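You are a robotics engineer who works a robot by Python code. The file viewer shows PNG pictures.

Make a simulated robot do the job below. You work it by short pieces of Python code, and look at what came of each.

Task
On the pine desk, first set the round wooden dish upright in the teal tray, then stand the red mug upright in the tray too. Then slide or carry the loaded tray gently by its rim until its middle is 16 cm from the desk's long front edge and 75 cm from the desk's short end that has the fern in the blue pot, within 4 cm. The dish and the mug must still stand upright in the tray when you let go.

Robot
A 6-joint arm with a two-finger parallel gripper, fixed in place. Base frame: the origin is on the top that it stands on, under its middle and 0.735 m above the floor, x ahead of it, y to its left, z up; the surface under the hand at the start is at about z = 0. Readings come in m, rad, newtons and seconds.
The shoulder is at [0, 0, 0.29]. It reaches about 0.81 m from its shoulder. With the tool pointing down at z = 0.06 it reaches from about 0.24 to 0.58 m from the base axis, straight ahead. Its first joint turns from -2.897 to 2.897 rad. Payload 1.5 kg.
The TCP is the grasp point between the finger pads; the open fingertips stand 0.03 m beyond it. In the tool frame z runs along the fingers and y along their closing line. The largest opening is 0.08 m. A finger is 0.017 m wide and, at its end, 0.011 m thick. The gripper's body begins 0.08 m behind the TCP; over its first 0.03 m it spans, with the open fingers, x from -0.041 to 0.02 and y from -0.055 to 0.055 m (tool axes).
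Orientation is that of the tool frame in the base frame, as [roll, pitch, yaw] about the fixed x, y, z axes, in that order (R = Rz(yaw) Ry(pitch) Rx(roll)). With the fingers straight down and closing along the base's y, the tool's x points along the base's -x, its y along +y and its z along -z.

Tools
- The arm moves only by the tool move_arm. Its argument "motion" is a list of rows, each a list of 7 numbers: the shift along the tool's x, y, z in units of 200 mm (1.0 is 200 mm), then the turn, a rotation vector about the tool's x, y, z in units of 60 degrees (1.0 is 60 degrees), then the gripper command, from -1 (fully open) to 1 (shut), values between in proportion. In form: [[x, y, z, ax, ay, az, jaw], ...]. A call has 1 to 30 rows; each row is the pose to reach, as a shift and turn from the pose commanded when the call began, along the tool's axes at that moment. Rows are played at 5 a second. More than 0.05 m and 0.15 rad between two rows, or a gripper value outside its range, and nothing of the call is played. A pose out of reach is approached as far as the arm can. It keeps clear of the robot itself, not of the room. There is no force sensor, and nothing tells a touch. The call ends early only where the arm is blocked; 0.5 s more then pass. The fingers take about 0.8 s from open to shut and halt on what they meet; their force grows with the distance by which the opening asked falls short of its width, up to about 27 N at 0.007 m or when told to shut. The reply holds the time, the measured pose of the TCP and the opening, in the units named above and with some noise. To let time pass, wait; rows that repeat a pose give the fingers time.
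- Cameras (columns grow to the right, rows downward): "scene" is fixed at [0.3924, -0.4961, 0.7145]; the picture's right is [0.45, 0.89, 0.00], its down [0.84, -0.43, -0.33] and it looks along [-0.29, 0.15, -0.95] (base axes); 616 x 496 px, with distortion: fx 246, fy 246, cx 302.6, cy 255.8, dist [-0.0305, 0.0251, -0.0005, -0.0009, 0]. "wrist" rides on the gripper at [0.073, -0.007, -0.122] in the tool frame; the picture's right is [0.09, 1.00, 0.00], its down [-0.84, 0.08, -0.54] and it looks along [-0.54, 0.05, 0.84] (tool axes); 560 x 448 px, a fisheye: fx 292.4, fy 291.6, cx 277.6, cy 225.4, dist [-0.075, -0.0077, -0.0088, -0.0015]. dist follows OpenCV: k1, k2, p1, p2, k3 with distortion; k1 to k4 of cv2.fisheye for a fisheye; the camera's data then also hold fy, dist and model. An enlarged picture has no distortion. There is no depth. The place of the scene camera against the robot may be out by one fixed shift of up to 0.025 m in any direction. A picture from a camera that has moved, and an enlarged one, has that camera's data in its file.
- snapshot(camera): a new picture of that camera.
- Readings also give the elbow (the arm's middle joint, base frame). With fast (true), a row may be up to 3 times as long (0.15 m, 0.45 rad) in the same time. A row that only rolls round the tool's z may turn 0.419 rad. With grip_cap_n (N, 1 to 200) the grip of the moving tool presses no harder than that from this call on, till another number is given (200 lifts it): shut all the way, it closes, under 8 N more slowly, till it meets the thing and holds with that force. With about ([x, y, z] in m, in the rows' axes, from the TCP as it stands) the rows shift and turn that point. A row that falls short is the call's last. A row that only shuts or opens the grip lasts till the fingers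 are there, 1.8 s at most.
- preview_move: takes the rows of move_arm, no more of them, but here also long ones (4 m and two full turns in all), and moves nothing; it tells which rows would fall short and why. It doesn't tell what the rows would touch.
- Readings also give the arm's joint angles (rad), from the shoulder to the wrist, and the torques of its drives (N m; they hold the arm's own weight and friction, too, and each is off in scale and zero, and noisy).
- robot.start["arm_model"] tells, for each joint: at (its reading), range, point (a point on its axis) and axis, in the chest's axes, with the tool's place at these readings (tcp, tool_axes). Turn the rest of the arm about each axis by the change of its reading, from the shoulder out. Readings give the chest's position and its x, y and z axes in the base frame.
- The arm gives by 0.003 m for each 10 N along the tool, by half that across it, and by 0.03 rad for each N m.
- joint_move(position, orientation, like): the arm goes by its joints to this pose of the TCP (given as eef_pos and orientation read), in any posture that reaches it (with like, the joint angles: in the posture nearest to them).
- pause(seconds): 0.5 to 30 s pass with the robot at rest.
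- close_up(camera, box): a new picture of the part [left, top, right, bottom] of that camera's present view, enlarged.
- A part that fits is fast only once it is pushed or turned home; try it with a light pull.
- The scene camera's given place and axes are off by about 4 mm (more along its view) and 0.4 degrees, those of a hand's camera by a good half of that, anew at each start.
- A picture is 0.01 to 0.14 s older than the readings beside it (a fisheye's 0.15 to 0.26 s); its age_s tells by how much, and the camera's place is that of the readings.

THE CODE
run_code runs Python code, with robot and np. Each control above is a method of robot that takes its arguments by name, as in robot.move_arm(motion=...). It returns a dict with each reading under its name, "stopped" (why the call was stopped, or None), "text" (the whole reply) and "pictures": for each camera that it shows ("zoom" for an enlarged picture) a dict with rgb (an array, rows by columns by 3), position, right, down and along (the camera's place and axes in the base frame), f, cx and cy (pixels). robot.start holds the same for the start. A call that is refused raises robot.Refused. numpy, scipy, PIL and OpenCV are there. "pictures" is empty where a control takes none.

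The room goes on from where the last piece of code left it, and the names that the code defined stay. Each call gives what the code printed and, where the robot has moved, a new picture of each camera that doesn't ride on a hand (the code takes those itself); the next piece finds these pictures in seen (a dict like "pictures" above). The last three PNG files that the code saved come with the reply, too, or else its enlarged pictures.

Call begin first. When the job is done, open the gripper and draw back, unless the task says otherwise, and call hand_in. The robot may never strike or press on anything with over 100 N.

Request:
begin()

```text
The code runs in /workdir/runs/start0.
time: 0.0
eef_pos: [0.2852, -0.2107, 0.3378]
orientation: [-3.14, 0.001, -3.141]
width: 0.0802
joint angles: [0.641, 0.147, 0.0, 1.6, -0.504, 1.669, -1.143]
joint torques: [0.18, -5.87, 0.22, -3.88, -0.04, -0.02, -0.03]
elbow: [0.0591, -0.0439, 0.58]
chest position: [0.0014, -0.0001, 0.2892]
chest axes: [[1.0, 0.0, 0.0], [0.0, 1.0, 0.0], [0.0, 0.0, 1.0]]
at 0 s; pictures: scene
```

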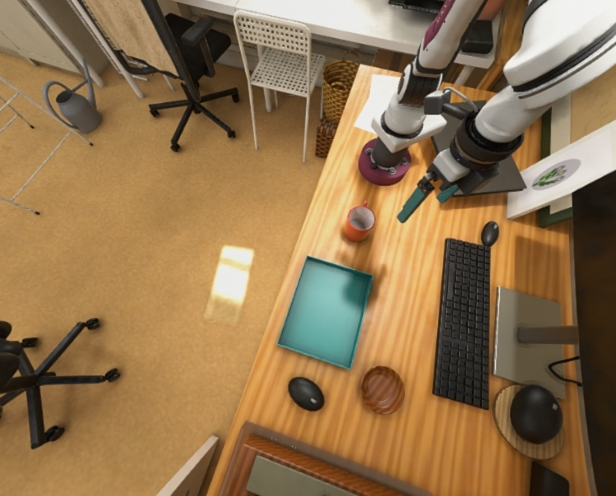

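```python
s=robot.start
for k,v in s.items():
    if k!='pictures': print(k, v)
for k,v in s['pictures'].items():
    print(k,{a:b for a,b in v.items() if a!='rgb'})
from PIL import Image
r=robot.snapshot(camera='wrist')
print(r['text'])
for k,v in r['pictures'].items():
    print(k,{a:b for a,b in v.items() if a!='rgb'})
    Image.fromarray(v['rgb']).save('w.png')
r=robot.close_up(camera='scene',box=[240,170,460,430])
for k,v in r['pictures'].items():
    print(k,{a:b for a,b in v.items() if a!='rgb'}, v['rgb'].shape)
    Image.fromarray(v['rgb']).save('z.png')
Image.fromarray(s['pictures']['scene']['rgb']).resize((1232,992),Image.LANCZOS).save('s.png')
```

```text
stopped None
text time: 0.0
eef_pos: [0.2852, -0.2107, 0.3378]
orientation: [-3.14, 0.001, -3.141]
width: 0.0802
joint angles: [0.641, 0.147, 0.0, 1.6, -0.504, 1.669, -1.143]
joint torques: [0.18, -5.87, 0.22, -3.88, -0.04, -0.02, -0.03]
elbow: [0.0591, -0.0439, 0.58]
chest position: [0.0014, -0.0001, 0.2892]
chest axes: [[1.0, 0.0, 0.0], [0.0, 1.0, 0.0], [0.0, 0.0, 1.0]]
time 0.0
eef_pos [0.2852, -0.2107, 0.3378]
orientation [-3.14, 0.001, -3.141]
width 0.0802
joint angles [0.641, 0.147, 0.0, 1.6, -0.504, 1.669, -1.143]
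joint torques [0.18, -5.87, 0.22, -3.88, -0.04, -0.02, -0.03]
elbow [0.0591, -0.0439, 0.58]
chest position [0.0014, -0.0001, 0.2892]
chest axes [[1.0, 0.0, 0.0], [0.0, 1.0, 0.0], [0.0, 0.0, 1.0]]
arm_model {'at': [0.63984, 0.14696, 0.0, 1.60117, -0.50423, 1.66836, -1.14302], 'range': [[-2.86234, 2.86234], [-1.46608, 2.05949], [0.0, 0.0], [0.03491, 2.56563], [-2.86234, 2.86234], [-2.86234, 2.86234], [-3.00197, 3.00197]], 'point': [[0.0, 0.0, -0.1], [0.0, 0.0, 0.0], [0.0106, -0.0079, 0.0891], [0.0591, -0.044, 0.2924], [0.1341, -0.0998, 0.3061], [0.2844, -0.2117, 0.2725], [0.2844, -0.2117, 0.2025]], 'axis': [[0.0, 0.0, -1.0], [0.5971, 0.8022, 0.0], [0.0, 0.0, 0.0], [0.5971, 0.8022, 0.0], [0.7896, -0.5877, -0.1764], [0.7884, 0.3583, -0.5], [0.0005, -0.0006, -1.0]], 'slides': [False, False, False, False, False, False, False], 'tcp': [0.2845, -0.2118, 0.0475], 'tool_axes': [[-1.0, 0.0009, -0.0004], [0.0009, 1.0, -0.0006], [0.0005, -0.0006, -1.0]]}
scene {'position': array([ 0.3924, -0.4961,  0.7145]), 'right': array([0.4549, 0.8905, 0.    ]), 'down': array([ 0.8419, -0.43  , -0.3261]), 'along': array([-0.2904,  0.1483, -0.9453]), 'f': 246.0, 'cx': 302.6, 'cy': 255.8, 'fy': 246.0, 'dist': array([-0.0305,  0.0251, -0.0005, -0.0009,  0.    ]), 'model': 'radial', 'age_s': 0.052}
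wrist {'position': array([ 0.2135, -0.2196,  0.4577]), 'right': array([-9.170e-02,  9.958e-01, -8.000e-04]), 'down': array([0.8368, 0.0776, 0.5419]), 'along': array([ 0.5396,  0.049 , -0.8405]), 'f': 292.4, 'cx': 277.6, 'cy': 225.4, 'fy': 291.6, 'dist': array([-0.075 , -0.0077, -0.0088, -0.0015]), 'model': 'fisheye', 'age_s': 0.21}
taken
wrist {'position': array([ 0.2135, -0.2196,  0.4577]), 'right': array([-9.170e-02,  9.958e-01, -8.000e-04]), 'down': array([0.8368, 0.0776, 0.5419]), 'along': array([ 0.5396,  0.049 , -0.8405]), 'f': 292.4, 'cx': 277.6, 'cy': 225.4, 'fy': 291.6, 'dist': array([-0.075 , -0.0077, -0.0088, -0.0015]), 'model': 'fisheye', 'age_s': 0.21}
zoom {'position': array([ 0.3924, -0.4961,  0.7145]), 'right': array([0.4549, 0.8905, 0.    ]), 'down': array([ 0.8419, -0.43  , -0.3261]), 'along': array([-0.2904,  0.1483, -0.9453]), 'f': 468.8, 'cx': 216.4, 'cy': 164.9, 'age_s': 0.052} (500, 616, 3)
at 0 s; pictures: w.png, z.png, s.png
```

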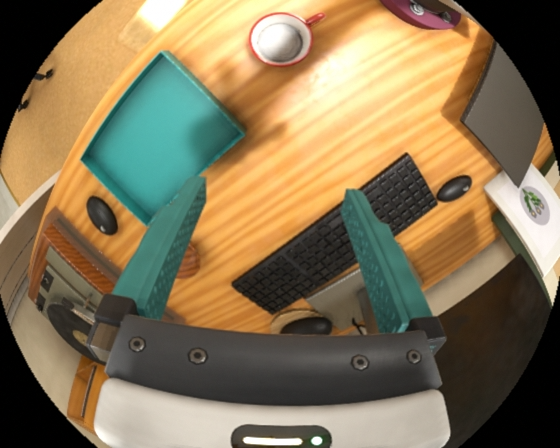

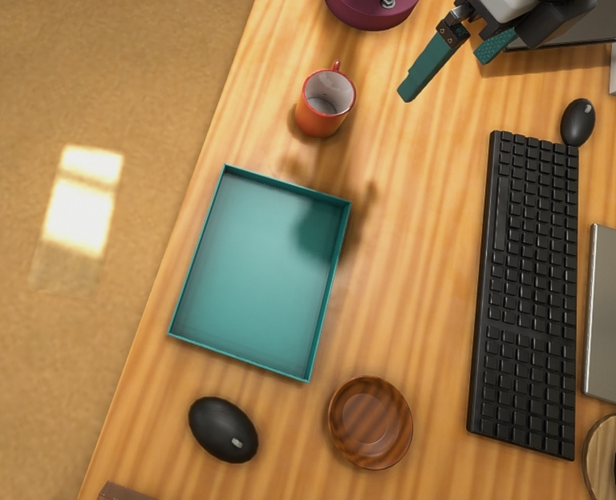

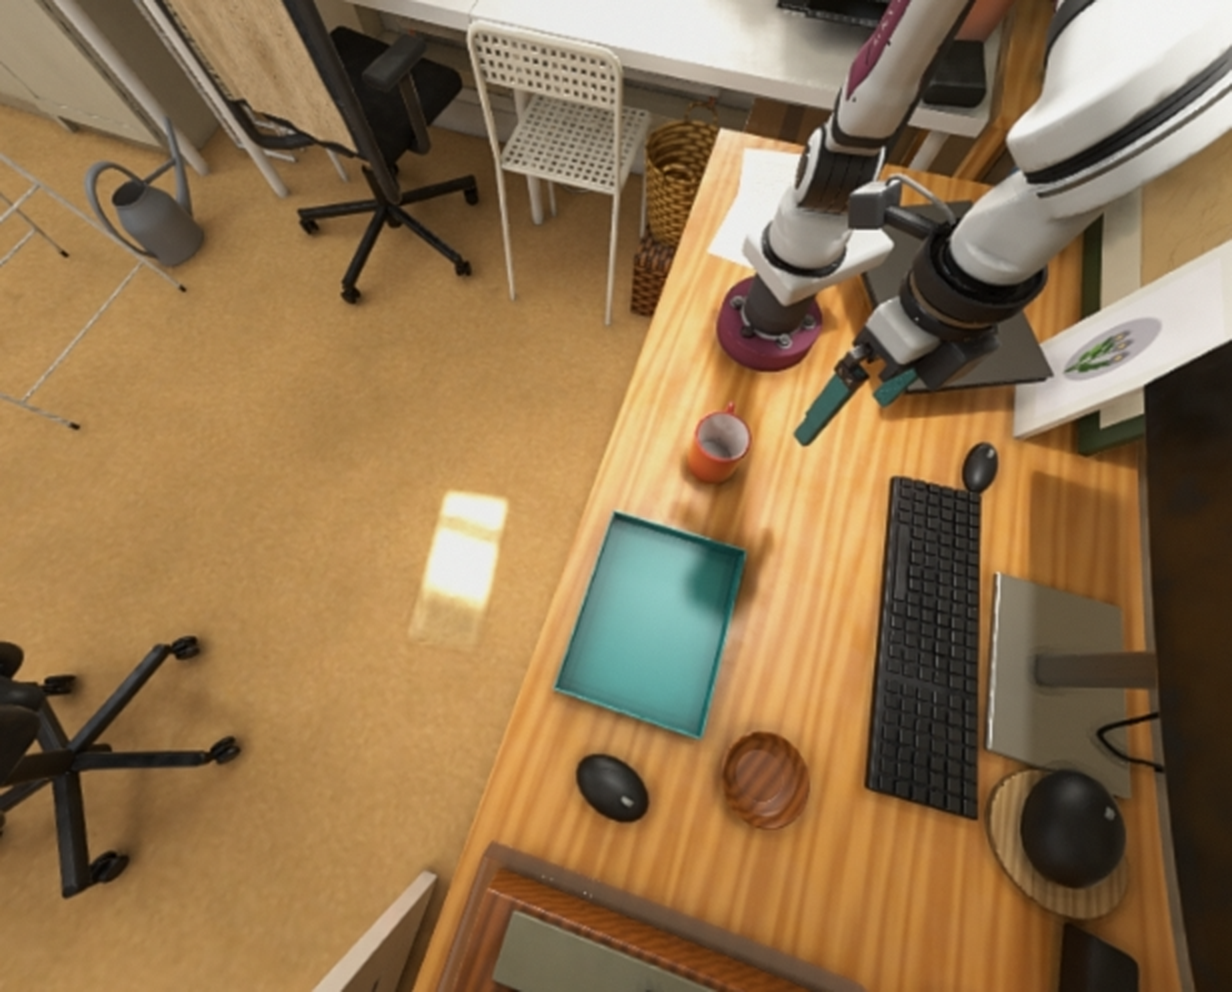

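```python
import cv2
from PIL import Image, ImageDraw
from scipy.spatial.transform import Rotation as Rot
def K_(p): return np.array([[p['f'],0,p['cx']],[0,p.get('fy',p['f']),p['cy']],[0,0,1.]])
def Rc(p):
    R=np.array([p['right'],p['down'],p['along']],float)
    return R
def proj(p,P):
    P=np.atleast_2d(np.array(P,float)); c=(P-p['position'])@Rc(p).T
    m=p.get('model'); K=K_(p)
    if m=='fisheye':
        r=np.hypot(c[:,0],c[:,1]); th=np.arctan2(r,c[:,2]); k=p['dist']
        td=th*(1+k[0]*th**2+k[1]*th**4+k[2]*th**6+k[3]*th**8)
        xy=c[:,:2]*(td/np.maximum(r,1e-9))[:,None]
        xy[th>1.35]=1e3
    else:
        xy=c[:,:2]/c[:,2:3]
        if m=='radial':
            k1,k2,p1,p2,k3=p['dist']; x,y=xy.T; r2=x*x+y*y; g=1+k1*r2+k2*r2**2+k3*r2**3
            xy=np.stack([x*g+2*p1*x*y+p2*(r2+2*x*x), y*g+p1*(r2+2*y*y)+2*p2*x*y],1)
        xy[c[:,2]<=0]=1e3
    return xy*[K[0,0],K[1,1]]+[K[0,2],K[1,2]]
def ray(p,uv):
    uv=np.atleast_2d(np.array(uv,float)); m=p.get('model'); K=K_(p)
    xy=(uv-[K[0,2],K[1,2]])/[K[0,0],K[1,1]]
    if m=='fisheye':
        td=np.hypot(*xy.T); k=p['dist']; th=td.copy()
        for i in range(30):
            f=th*(1+k[0]*th**2+k[1]*th**4+k[2]*th**6+k[3]*th**8)-td
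            df=1+3*k[0]*th**2+5*k[1]*th**4+7*k[2]*th**6+9*k[3]*th**8
            th-=f/df
        d=np.c_[xy/np.maximum(td,1e-9)[:,None]*np.sin(th)[:,None],np.cos(th)]
    else:
        if m=='radial':
            xy=cv2.undistortPointsIter(uv.reshape(-1,1,2),K,np.array(p['dist']),None,None,(3,100,1e-9)).reshape(-1,2)
        d=np.c_[xy,np.ones(len(xy))]
    d=d@Rc(p); return d/np.linalg.norm(d,axis=1,keepdims=True)
def onz(p,uv,z=0):
    d=ray(p,uv); t=(z-p['position'][2])/d[:,2]
    return p['position']+d*t[:,None]
def tri(obs):
    A=np.zeros((3,3));b=np.zeros(3)
    for p,uv in obs:
        d=ray(p,uv)[0]; M=np.eye(3)-np.outer(d,d); A+=M;b+=M@p['position']
    X=np.linalg.solve(A,b)
    return X,[np.round(proj(p,X)[0]-uv,1) for p,uv in obs]
def topview(p,x0,x1,y0,y1,z=0,res=0.001,grid=0.1,fn=None):
    xs=np.arange(x0,x1,res); ys=np.arange(y1,y0,-res)
    X,Y=np.meshgrid(xs,ys); P=np.c_[X.ravel(),Y.ravel(),np.full(X.size,z)]
    uv=proj(p,P).astype(np.float32)
    im=cv2.remap(p['rgb'],uv[:,0].reshape(X.shape),uv[:,1].reshape(X.shape),cv2.INTER_CUBIC)
    im=Image.fromarray(im); d=ImageDraw.Draw(im)
    if grid:
        for x in np.arange(np.ceil(x0/grid)*grid,x1,grid):
            for y in np.arange(np.ceil(y0/grid)*grid,y1,grid):
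                u,v=(x-x0)/res,(y1-y)/res
                d.line([u-4,v,u+4,v],fill=(0,0,255)); d.line([u,v-4,u,v+4],fill=(0,0,255))
            d.text(((x-x0)/res,2),'%.2f'%x,fill=(0,0,255))
        for y in np.arange(np.ceil(y0/grid)*grid,y1,grid): d.text((2,(y1-y)/res),'%.2f'%y,fill=(0,0,255))
    if fn: im.save(fn)
    return im
S0=robot.start['pictures']['scene']; W0=robot.snapshot(camera='wrist')['pictures']['wrist']
topview(S0,-0.6,1.2,-1.0,0.7,res=0.0016,fn='a.png')
topview(W0,-0.6,1.2,-1.0,0.7,res=0.0016,fn='b.png')
```

```text
at 0 s; pictures: a.png, b.png
```

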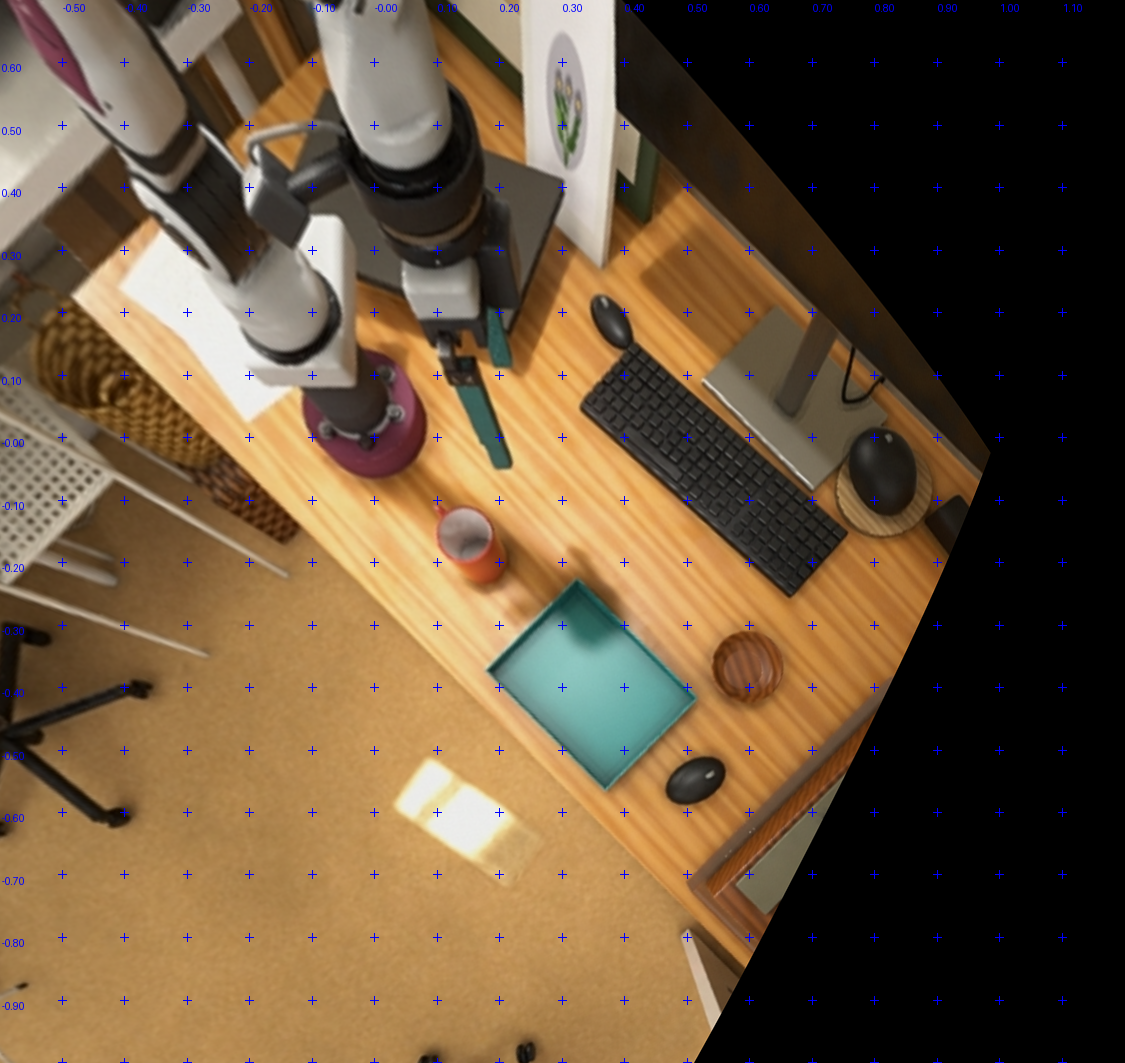

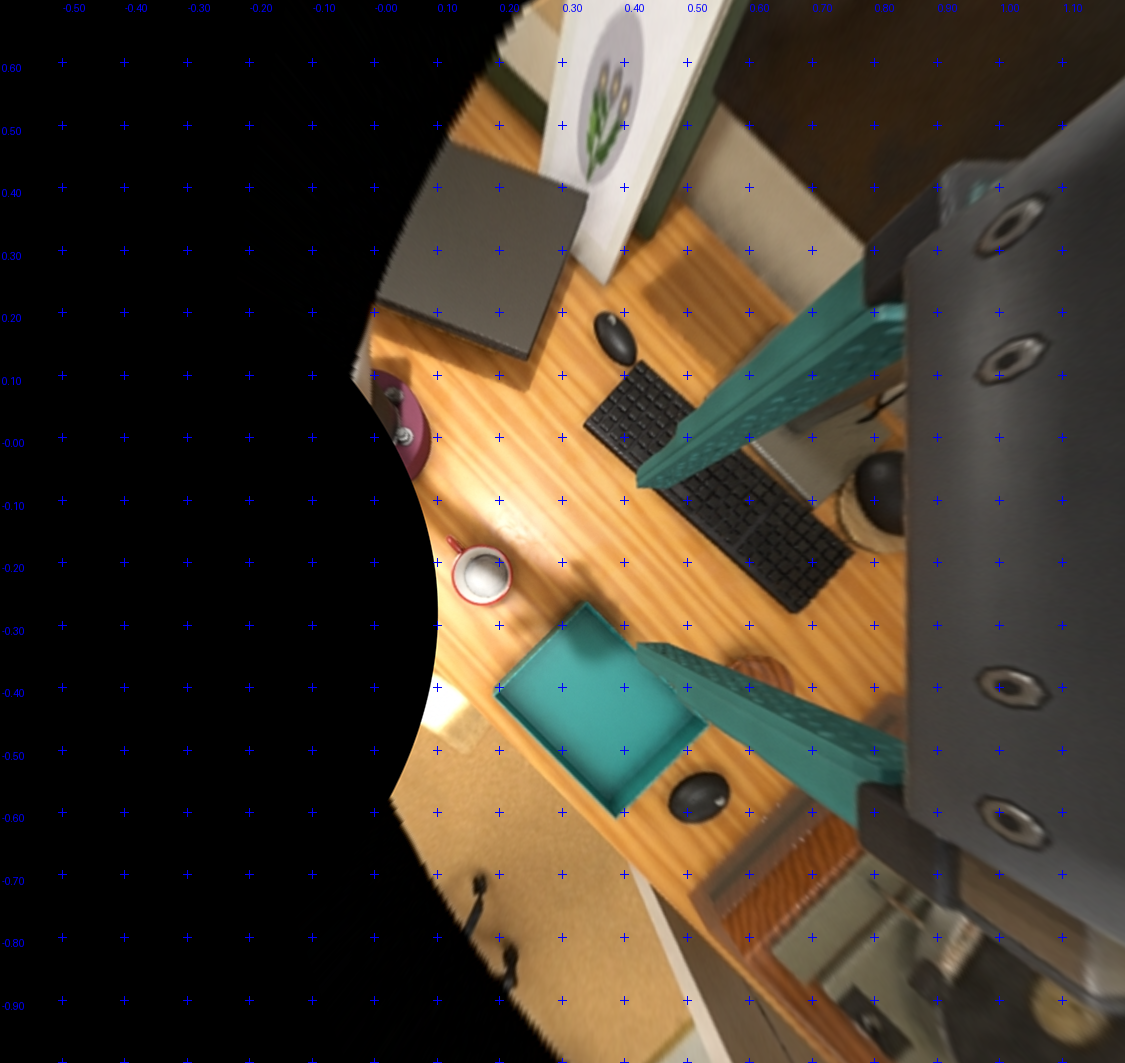

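```python
state={'r':robot.start,'jaw':-1.0}
def pose(r=None):
    r=r or state['r']
    return np.array(r['eef_pos'],float), Rot.from_euler('xyz',r['orientation']).as_matrix()
def Rdown(az,tilt=0,side=0):
    # az (deg): heading of the tool's -x in the base; tilt: fingers lean toward that heading; side: about that heading
    R0=np.diag([-1.,1,-1])
    return Rot.from_euler('z',az,degrees=True).as_matrix()@Rot.from_euler('x',side,degrees=True).as_matrix()@Rot.from_euler('y',-tilt,degrees=True).as_matrix()@R0
def rows_to(P,R,jaw=None,step=0.03,astep=0.10,smooth=True):
    p0,R0=pose(); jaw=state['jaw'] if jaw is None else jaw
    P=p0 if P is None else np.array(P,float); R=R0 if R is None else R
    d=R0.T@(P-p0); w=Rot.from_matrix(R0.T@R).as_rotvec()
    n=max(np.linalg.norm(d)/step,np.linalg.norm(w)/astep)
    n=int(np.ceil(n*(1.5 if smooth else 1))); n=max(n,2)
    if n>30: n=30
    t=np.arange(1,n+1)/n
    if smooth: t=t*t*(3-2*t)
    return [list(d*s/0.2)+list(w*s/(np.pi/3))+[jaw] for s in t]
def show(r):
    print('t',r['time'],'pos',r['eef_pos'],'ori',r['orientation'],'w',r['width'],'stopped',r['stopped'])
    print('   q',r['joint angles'],'tau',r['joint torques'])
def go(P=None,R=None,jaw=None,step=0.03,astep=0.10,smooth=True,quiet=False,**kw):
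    rows=rows_to(P,R,jaw,step,astep,smooth)
    r=robot.move_arm(motion=[[float(a) for a in x] for x in rows],**kw)
    state['r']=r
    if jaw is not None: state['jaw']=jaw
    if not quiet or r['stopped']: show(r)
    return r
def prev(P,R):
    rows=rows_to(P,R)
    r=robot.preview_move(motion=[[float(a) for a in x] for x in rows]); print(r['text']); return r
def snap(cam='wrist',fn=None,scale=2):
    p=robot.snapshot(camera=cam)['pictures'][cam]
    if fn:
        h,w=p['rgb'].shape[:2]; Image.fromarray(p['rgb']).resize((w*scale,h*scale),Image.LANCZOS).save(fn)
    return p
def zoom(cam,box,fn=None):
    p=robot.close_up(camera=cam,box=[int(b) for b in box])['pictures']['zoom']
    if fn: Image.fromarray(p['rgb']).save(fn)
    return p
print(np.round(Rdown(-45,45),2))
prev([0.33,-0.30,0.42],Rdown(-45,45))
```

```text
[[-0.5   0.71  0.5 ]
 [ 0.5   0.71 -0.5 ]
 [-0.71  0.   -0.71]]
every row is in reach
at 0 s; pictures: scene
```

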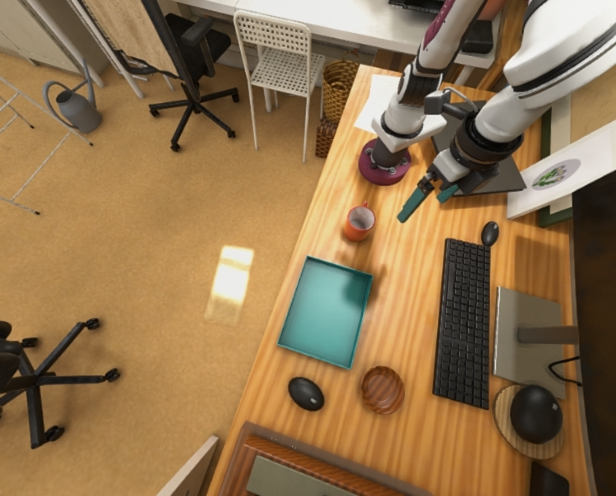

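```python
go([0.36,-0.32,0.40],Rdown(-45,40))
robot.pause(seconds=0.5)
W1=snap(fn='w.png')
```

```text
t 3.5 pos [0.36, -0.3213, 0.4006] ori [3.139, 0.697, 2.355] w 0.0802 stopped None
   q [0.705, 0.089, 0.0, 1.637, -0.295, 0.84, -0.101] tau [-0.06, -6.1, 0.16, -4.4, -0.17, -0.63, -0.03]
at 4 s; pictures: scene, w.png
```

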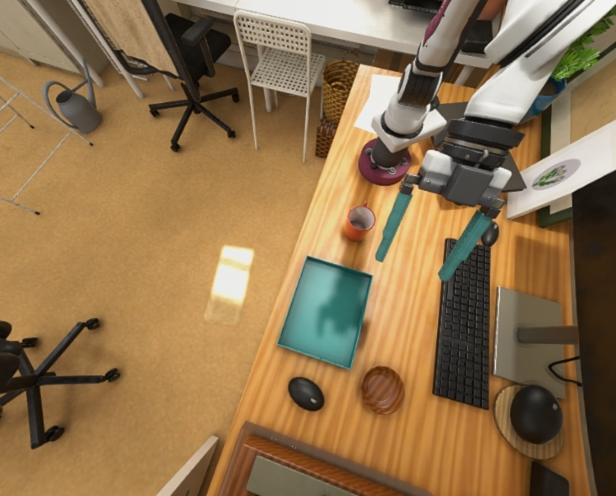

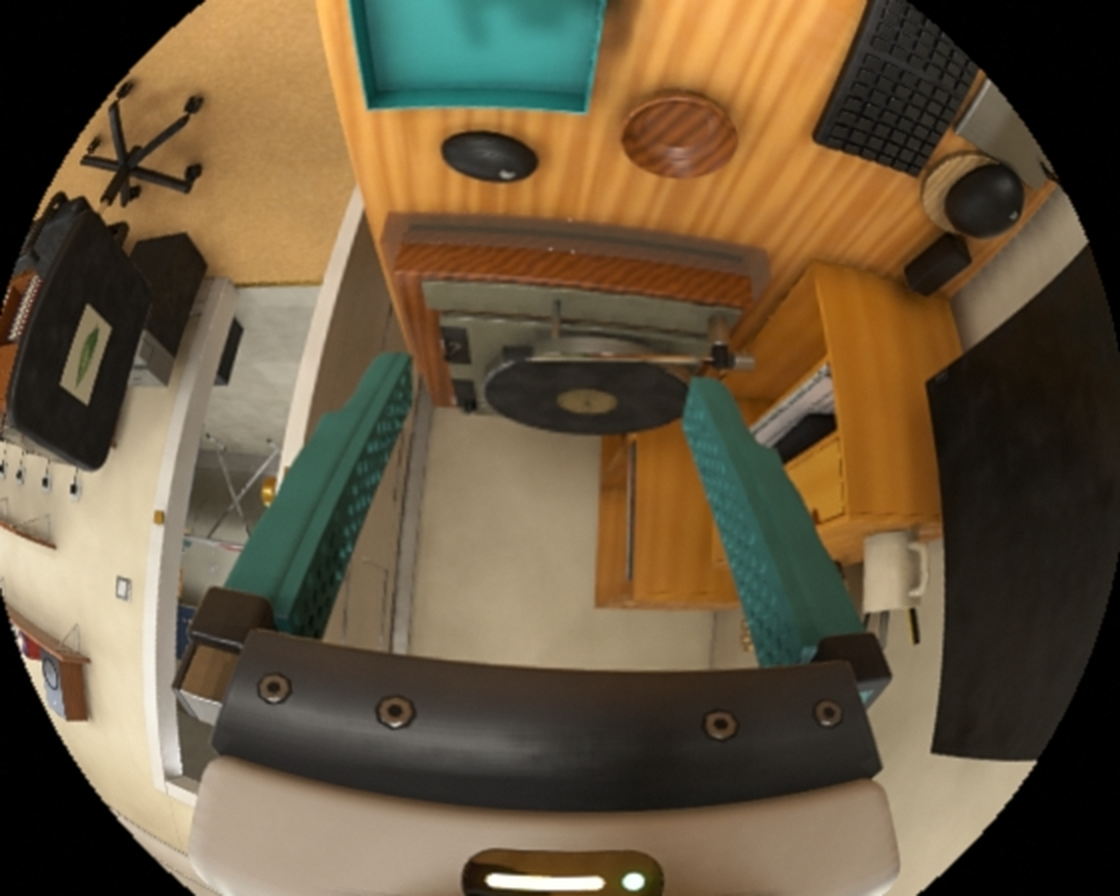

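```python
S1=seen['scene']
Z1=zoom('scene',[330,10,616,240],'z1.png')
Z2=zoom('scene',[345,355,425,425],'z2.png')
Z3=zoom('scene',[320,185,400,255],'z3.png')
```

```text
at 4 s; pictures: z1.png, z2.png, z3.png
```

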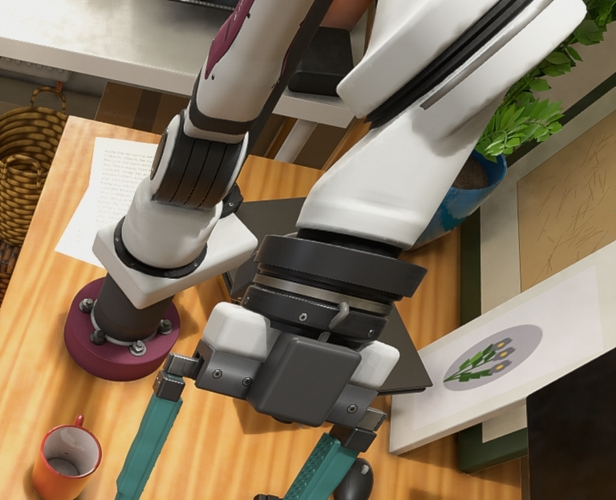

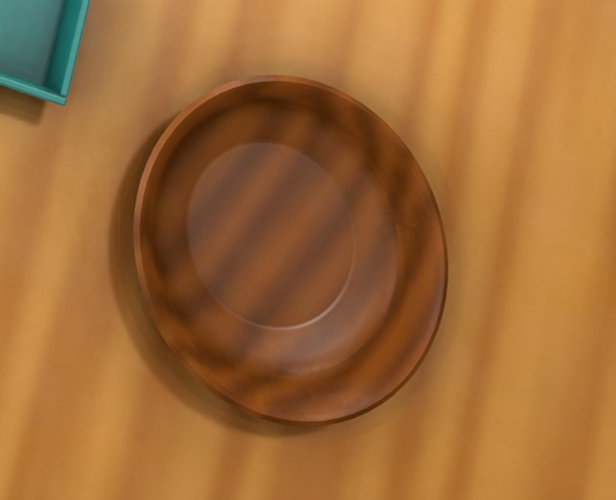

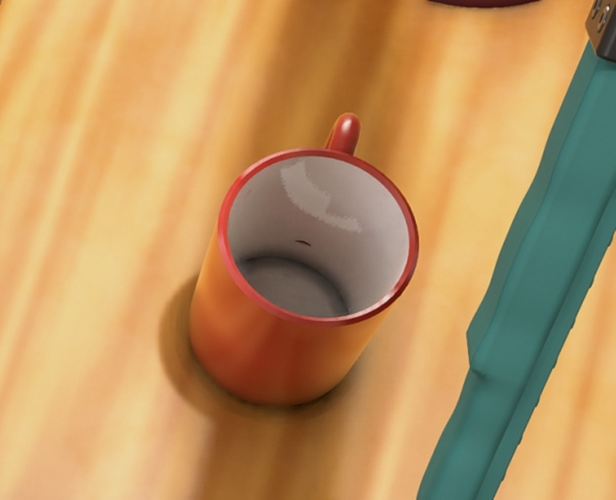

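```python
go([0.50,-0.36,0.20],Rdown(-35,20))
robot.pause(seconds=0.5)
W2=snap(fn='w2.png')
go([0.36,-0.36,0.22],Rdown(-45,0))
robot.pause(seconds=0.5)
W3=snap(fn='w3.png')
go([0.25,-0.27,0.24],Rdown(-45,-8))
robot.pause(seconds=0.5)
W4=snap(fn='w4.png')
```

```text
t 7.1 pos [0.4988, -0.3592, 0.1978] ori [-3.14, 0.347, 2.524] w 0.0802 stopped None
   q [0.627, 0.934, 0.0, 0.869, -0.312, 1.162, -0.33] tau [-0.15, -11.83, 0.21, -4.16, -0.12, -0.27, -0.07]
t 9.6 pos [0.3589, -0.3622, 0.2217] ori [3.139, 0.006, 2.362] w 0.0802 stopped None
   q [0.789, 0.77, 0.0, 1.044, -0.466, 1.578, -0.478] tau [0.39, -10.25, 0.17, -4.07, -0.13, 0.08, -0.08]
t 12.0 pos [0.2525, -0.2697, 0.2392] ori [-3.138, -0.141, 2.357] w 0.0802 stopped None
   q [0.815, 0.367, 0.0, 1.662, -0.44, 1.489, -0.459] tau [0.11, -7.02, 0.18, -3.71, -0.14, 0.16, -0.09]
at 13 s; pictures: scene, w2.png, w3.png, w4.png
```

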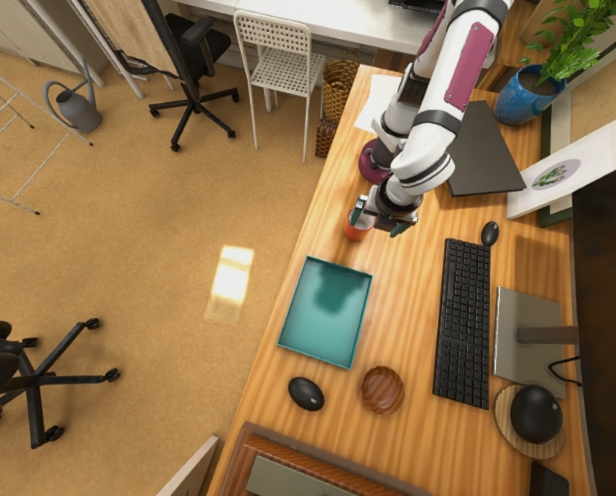

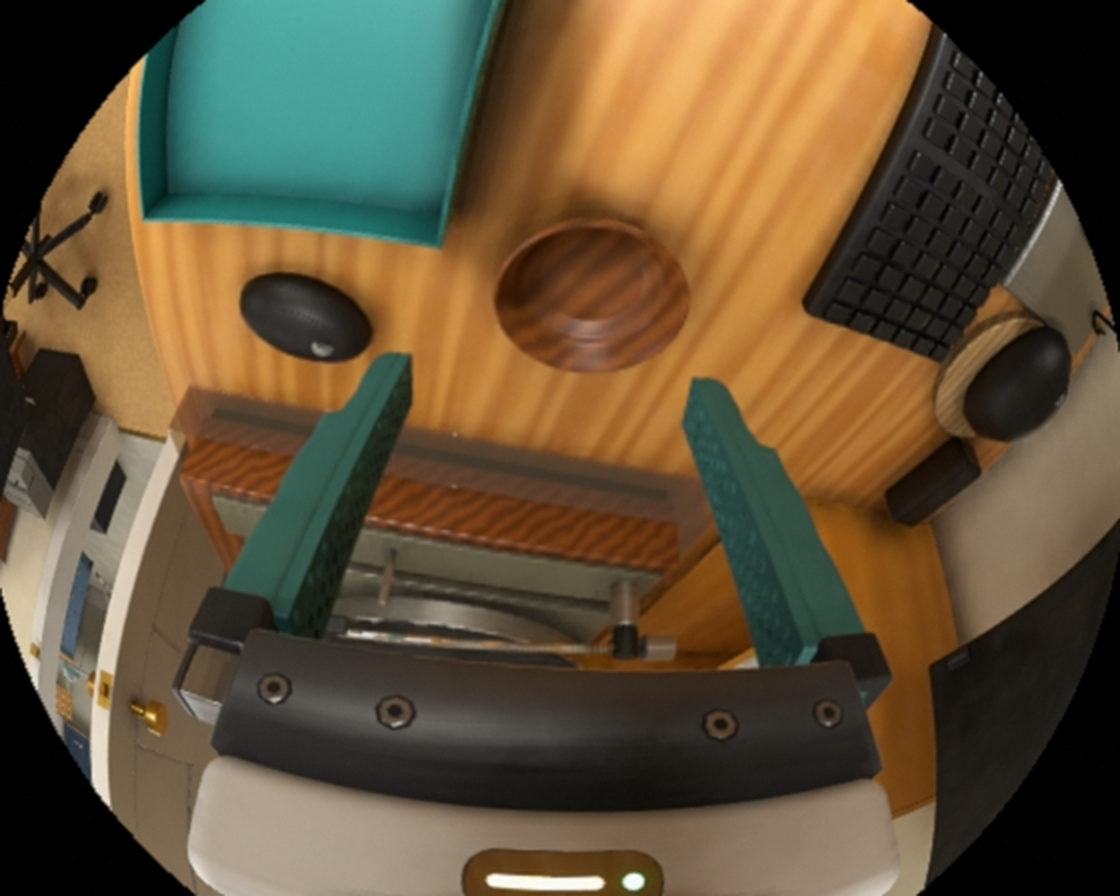

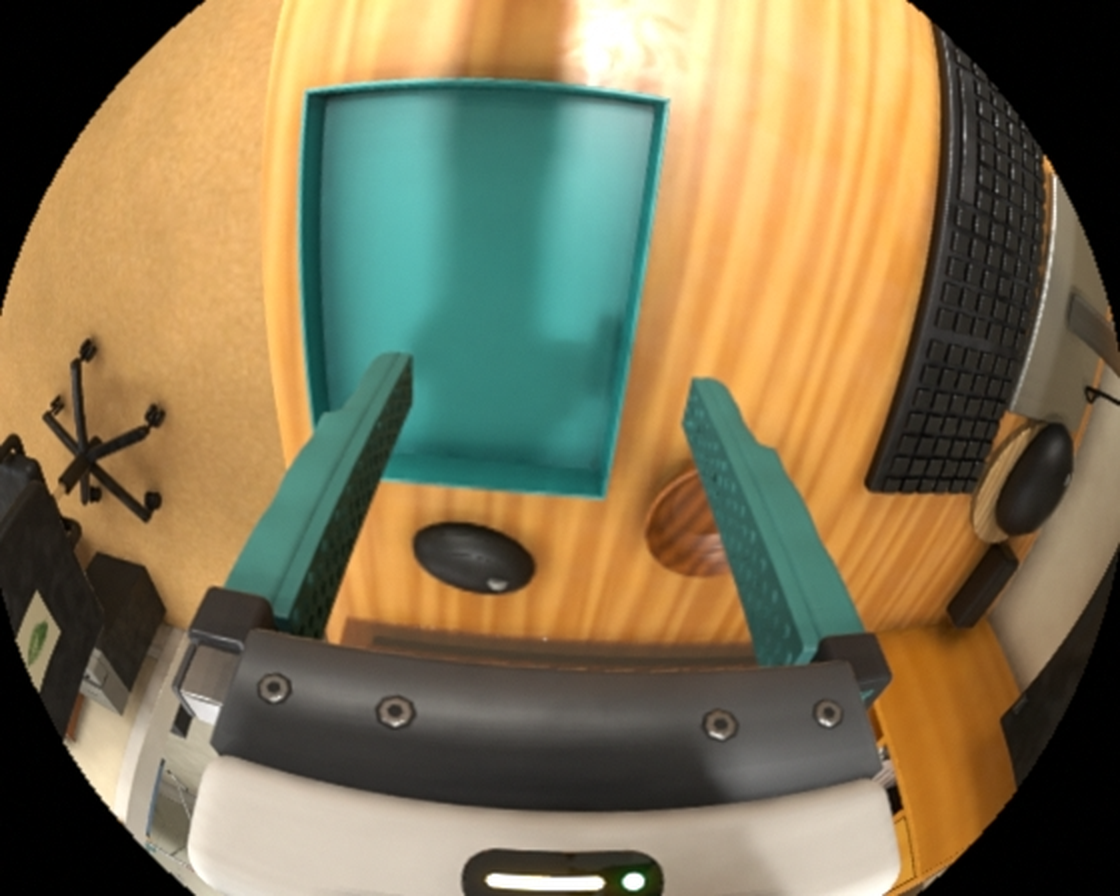

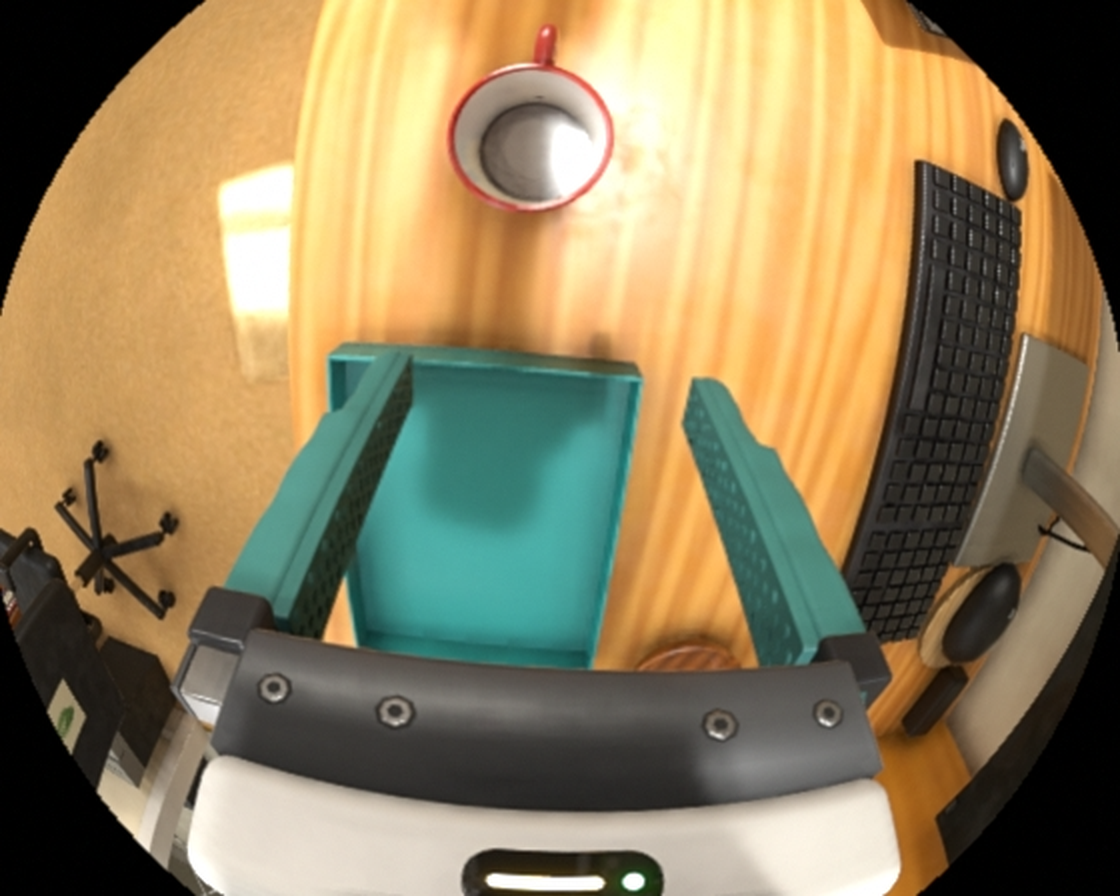

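```python
def h2(uv): return (np.array(uv,float)+0.5)/2-0.5
obs={'A':[(W3,h2((305,90))),(W4,h2((328,356))),(W0,np.array((164,51.)))],
'B':[(W3,h2((670,99))),(W4,h2((642,377))),(W0,np.array((246,133.)))],
'C':[(W1,h2((587,112))),(W2,h2((441,247))),(W3,h2((605,498)))],
'D':[(W1,h2((369,109))),(W2,h2((144,219))),(W0,np.array((81,158.)))],
'kb':[(W1,h2((813,138))),(W2,h2((804,305))),(W3,h2((867,489)))]}
T={}
for k,o in obs.items():
    X,e=tri(o); T[k]=X; print(k,np.round(X,4),e)
from scipy.optimize import least_squares
def fitcircle(views,x0):
    def f(x):
        out=[]
        for p,uvs in views:
            P=onz(p,uvs,x[2]); out+=list(np.hypot(P[:,0]-x[0],P[:,1]-x[1])-x[3])
        return np.array(out)
    s=least_squares(f,x0); return np.round(s.x,4),np.round(s.fun*1000,1)
print('dish',fitcircle([(W2,h2([(494,296),(690,298),(592,219),(590,372),(520,243),(665,245),(525,350),(660,350)])),(W1,h2([(622,137),(738,137),(678,90),(680,178)])),(W3,h2([(645,530),(700,576),(665,485),(660,562)]))],[0.6,-0.39,0.03,0.055]))
print('mug',fitcircle([(W4,h2([(448,137),(614,135),(532,63),(528,212)])),(W0,np.array([(248.5,39),(312.5,39),(280,12.5),(280,66.5)]))],[0.17,-0.22,0.09,0.04]))
S2=seen['scene']
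Z4=zoom('scene',[265,245,395,380],'z1.png')
Z5=zoom('scene',[335,50,415,130],'z2.png')
Z6=zoom('scene',[440,40,580,150],'z3.png')
```

```text
A [ 0.1892 -0.3959  0.0374] [array([ 2.9, -1.5]), array([1.6, 0.3]), array([-2.8, -1.3])]
B [ 0.3277 -0.2588  0.0267] [array([0.4, 0.2]), array([ 0.8, -0.5]), array([-0.9, -0.4])]
C [ 0.5157 -0.4482  0.022 ] [array([0.6, 0.3]), array([-0. , -0.8]), array([-0.6,  0.1])]
D [ 0.3705 -0.5819  0.0315] [array([ 1. , -0.4]), array([ 0.4, -1.2]), array([-1.3,  0.2])]
kb [ 0.6573 -0.2808  0.0114] [array([0.2, 0.4]), array([-0.6, -0.2]), array([ 0.3, -0.5])]
dish (array([ 0.596 , -0.3985,  0.0146,  0.0579]), array([-0.1, -0.1, -1.2,  2.2, -0.5, -1. ,  0.4,  0.7, -0.6, -3.2,  5.4,
        1. , -1.7, -0.3,  0.3, -1.3]))
mug (array([ 0.1795, -0.2202,  0.106 ,  0.0373]), array([ 1.4, -1.8,  0.9, -0.6, -0.4,  0.7, -1.7,  1.6]))
at 13 s; pictures: z1.png, z2.png, z3.png
```

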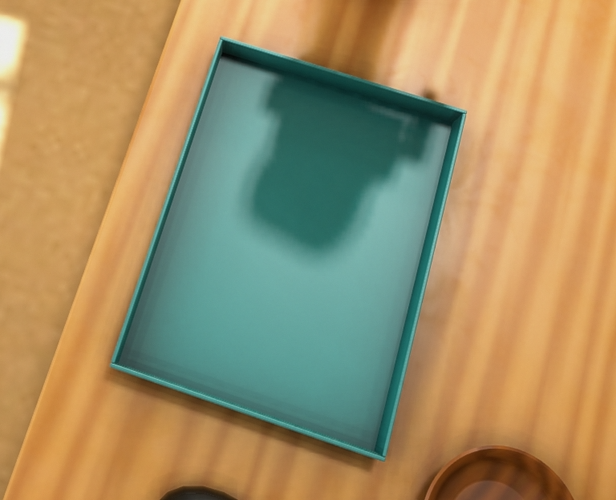

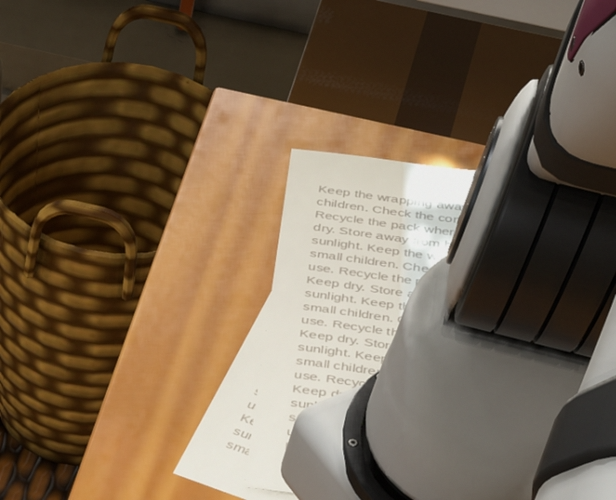

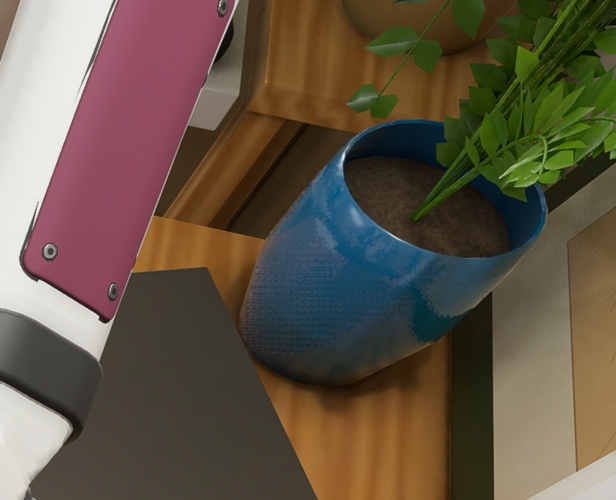

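```python
def path(poses,jaw=None,quiet=False,preview=False,**kw):
    p0,R0=pose(); j=state['jaw'] if jaw is None else jaw
    rows=[[float(a) for a in list(R0.T@(np.array(P)-p0)/0.2)+list(Rot.from_matrix(R0.T@R).as_rotvec()/(np.pi/3))+[j]] for P,R in poses]
    if preview:
        r=robot.preview_move(motion=rows); print(r['text']); return r
    r=robot.move_arm(motion=rows,**kw); state['r']=r; state['jaw']=j
    if not quiet or r['stopped']: show(r)
    return r
def pol(az,r,z): return np.array([r*np.cos(np.radians(az)),r*np.sin(np.radians(az)),z])
def arc(a0,a1,r0,r1,z0,z1,h0,h1,t0=0,t1=0,n=30):
    t=np.arange(1,n+1)/n; t=t*t*(3-2*t)
    return [(pol(a0+(a1-a0)*s,r0+(r1-r0)*s,z0+(z1-z0)*s),Rdown(h0+(h1-h0)*s,t0+(t1-t0)*s)) for s in t]
go(pol(-47,0.34,0.28),Rdown(-100,0))
robot.pause(seconds=0.5)
W5=snap(fn='w1.png')
ps=arc(-47,-150,0.34,0.33,0.28,0.28,-100,-235,0,12)
path(ps,preview=True)
```

```text
t 15.7 pos [0.231, -0.2487, 0.2808] ori [-3.137, -0.003, 1.398] w 0.0802 stopped None
   q [0.824, 0.133, 0.0, 1.822, -0.401, 1.408, 0.518] tau [-0.12, -5.63, 0.16, -3.83, -0.09, 0.09, -0.03]
every row is in reach
at 16 s; pictures: scene, w1.png
```

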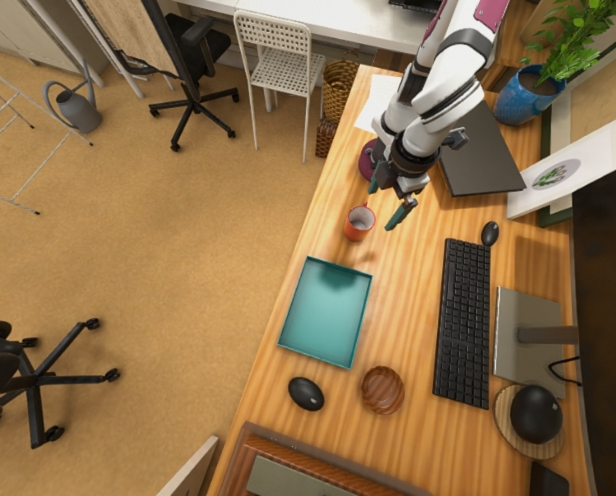

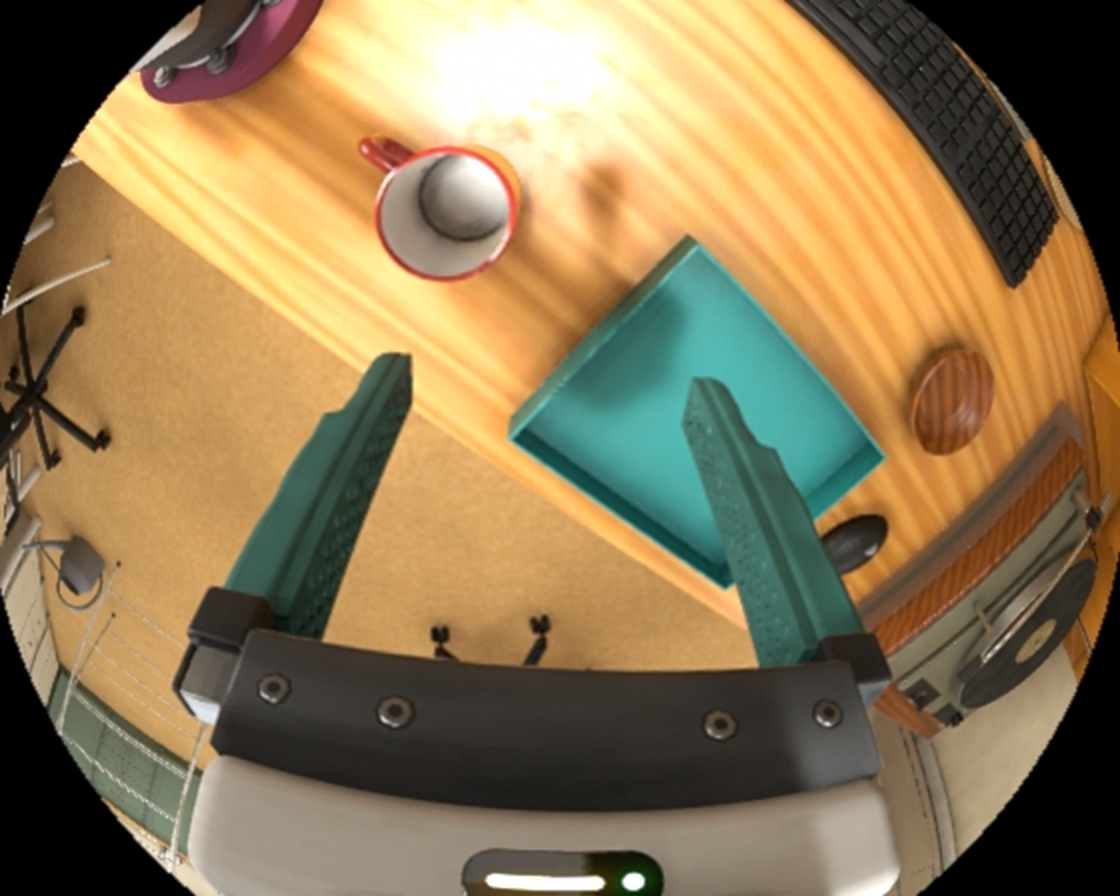

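```python
path(ps)
robot.pause(seconds=0.5)
W6=snap(fn='w1.png')
S3=snap('scene')
```

```text
t 22.6 pos [-0.2853, -0.1631, 0.278] ori [-3.141, 0.202, -0.964] w 0.0802 stopped None
   q [2.485, 0.103, 0.0, 1.89, -0.611, 1.381, 1.318] tau [0.3, -5.83, 0.21, -3.35, -0.23, -0.12, -0.05]
at 23 s; pictures: scene, w1.png
```

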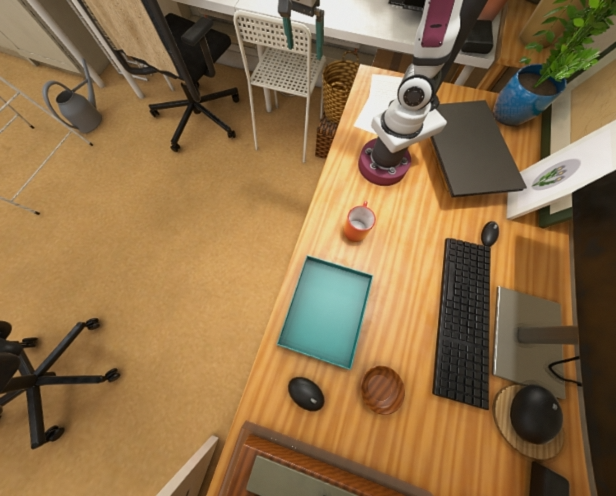

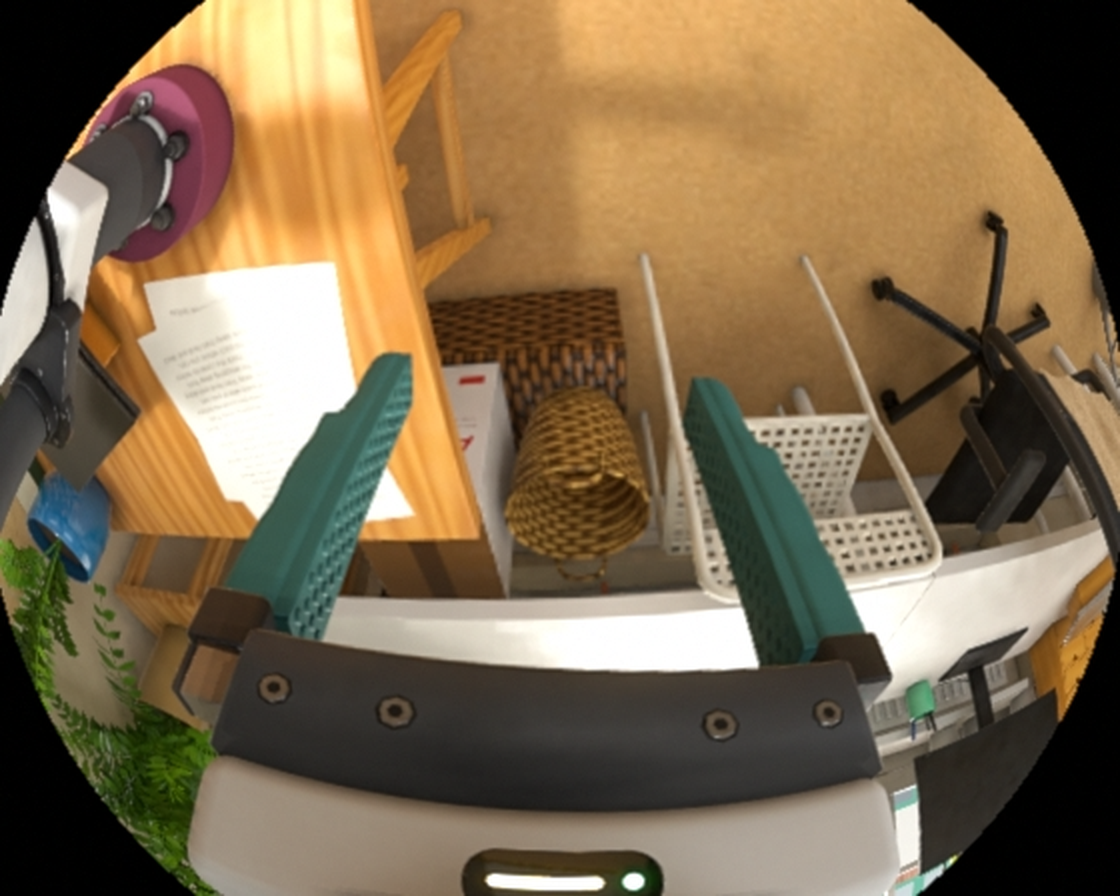

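```python
Z7=zoom('wrist',[160,200,290,304],'z1.png')
Z8=zoom('scene',[340,115,430,195],'z2.png')
print('corner wrist',onz(W6,h2((476,539))))
print('front edge wrist',onz(W6,h2([(355,5),(380,120),(403,240),(432,355),(455,460)])))
print('end edge wrist',onz(W6,h2([(400,540),(240,538),(115,531)])))
print('corner scene',onz(Z5,(216,88)))
print('front scene',onz(Z5,(68,498)),onz(Z4,[(180,1),(1,495)]))
print('end scene',onz(Z5,(480,143)),onz(Z6,[(160,216),(262,239)]))
print('paper wrist',onz(W6,h2([(413,515),(334,263)])),'paper scene',onz(Z5,[(291,149),(174,473)]))
ps=arc(-150,-47,0.33,0.34,0.28,0.28,-235,-100,12,0)
path(ps)
```

```text
corner wrist [[-0.48033452  0.21291568  0.        ]]
front edge wrist [[-0.09878883 -0.17548319  0.        ]
 [-0.17122992 -0.10964592  0.        ]
 [-0.2385896  -0.04026297  0.        ]
 [-0.313425    0.03348047  0.        ]
 [-0.3952485   0.12291739  0.        ]]
end edge wrist [[-0.41691914  0.27610821  0.        ]
 [-0.25186922  0.44123877  0.        ]
 [-0.04476364  0.64767395  0.        ]]
corner scene [[-0.48236359  0.22669887  0.        ]]
front scene [[-0.21566211 -0.04109212  0.        ]] [[ 0.13186381 -0.38773982  0.        ]
 [ 0.41208192 -0.67012287  0.        ]]
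end scene [[-0.35625038  0.35612072  0.        ]] [[-0.14677223  0.56486242  0.        ]
 [-0.08313373  0.62705789  0.        ]]
paper wrist [[-0.40594013  0.224682    0.        ]
 [-0.2031146   0.00812947  0.        ]] paper scene [[-4.08963816e-01  2.40355553e-01  0.00000000e+00]
 [-2.03355632e-01  2.60147168e-02  1.11022302e-16]]
t 29.4 pos [0.2313, -0.2484, 0.2796] ori [-3.138, -0.006, 1.392] w 0.0802 stopped None
   q [0.824, 0.138, 0.0, 1.822, -0.398, 1.403, 0.525] tau [0.27, -5.54, 0.21, -3.72, 0.0, -0.01, -0.05]
at 29 s; pictures: scene, z1.png, z2.png
```

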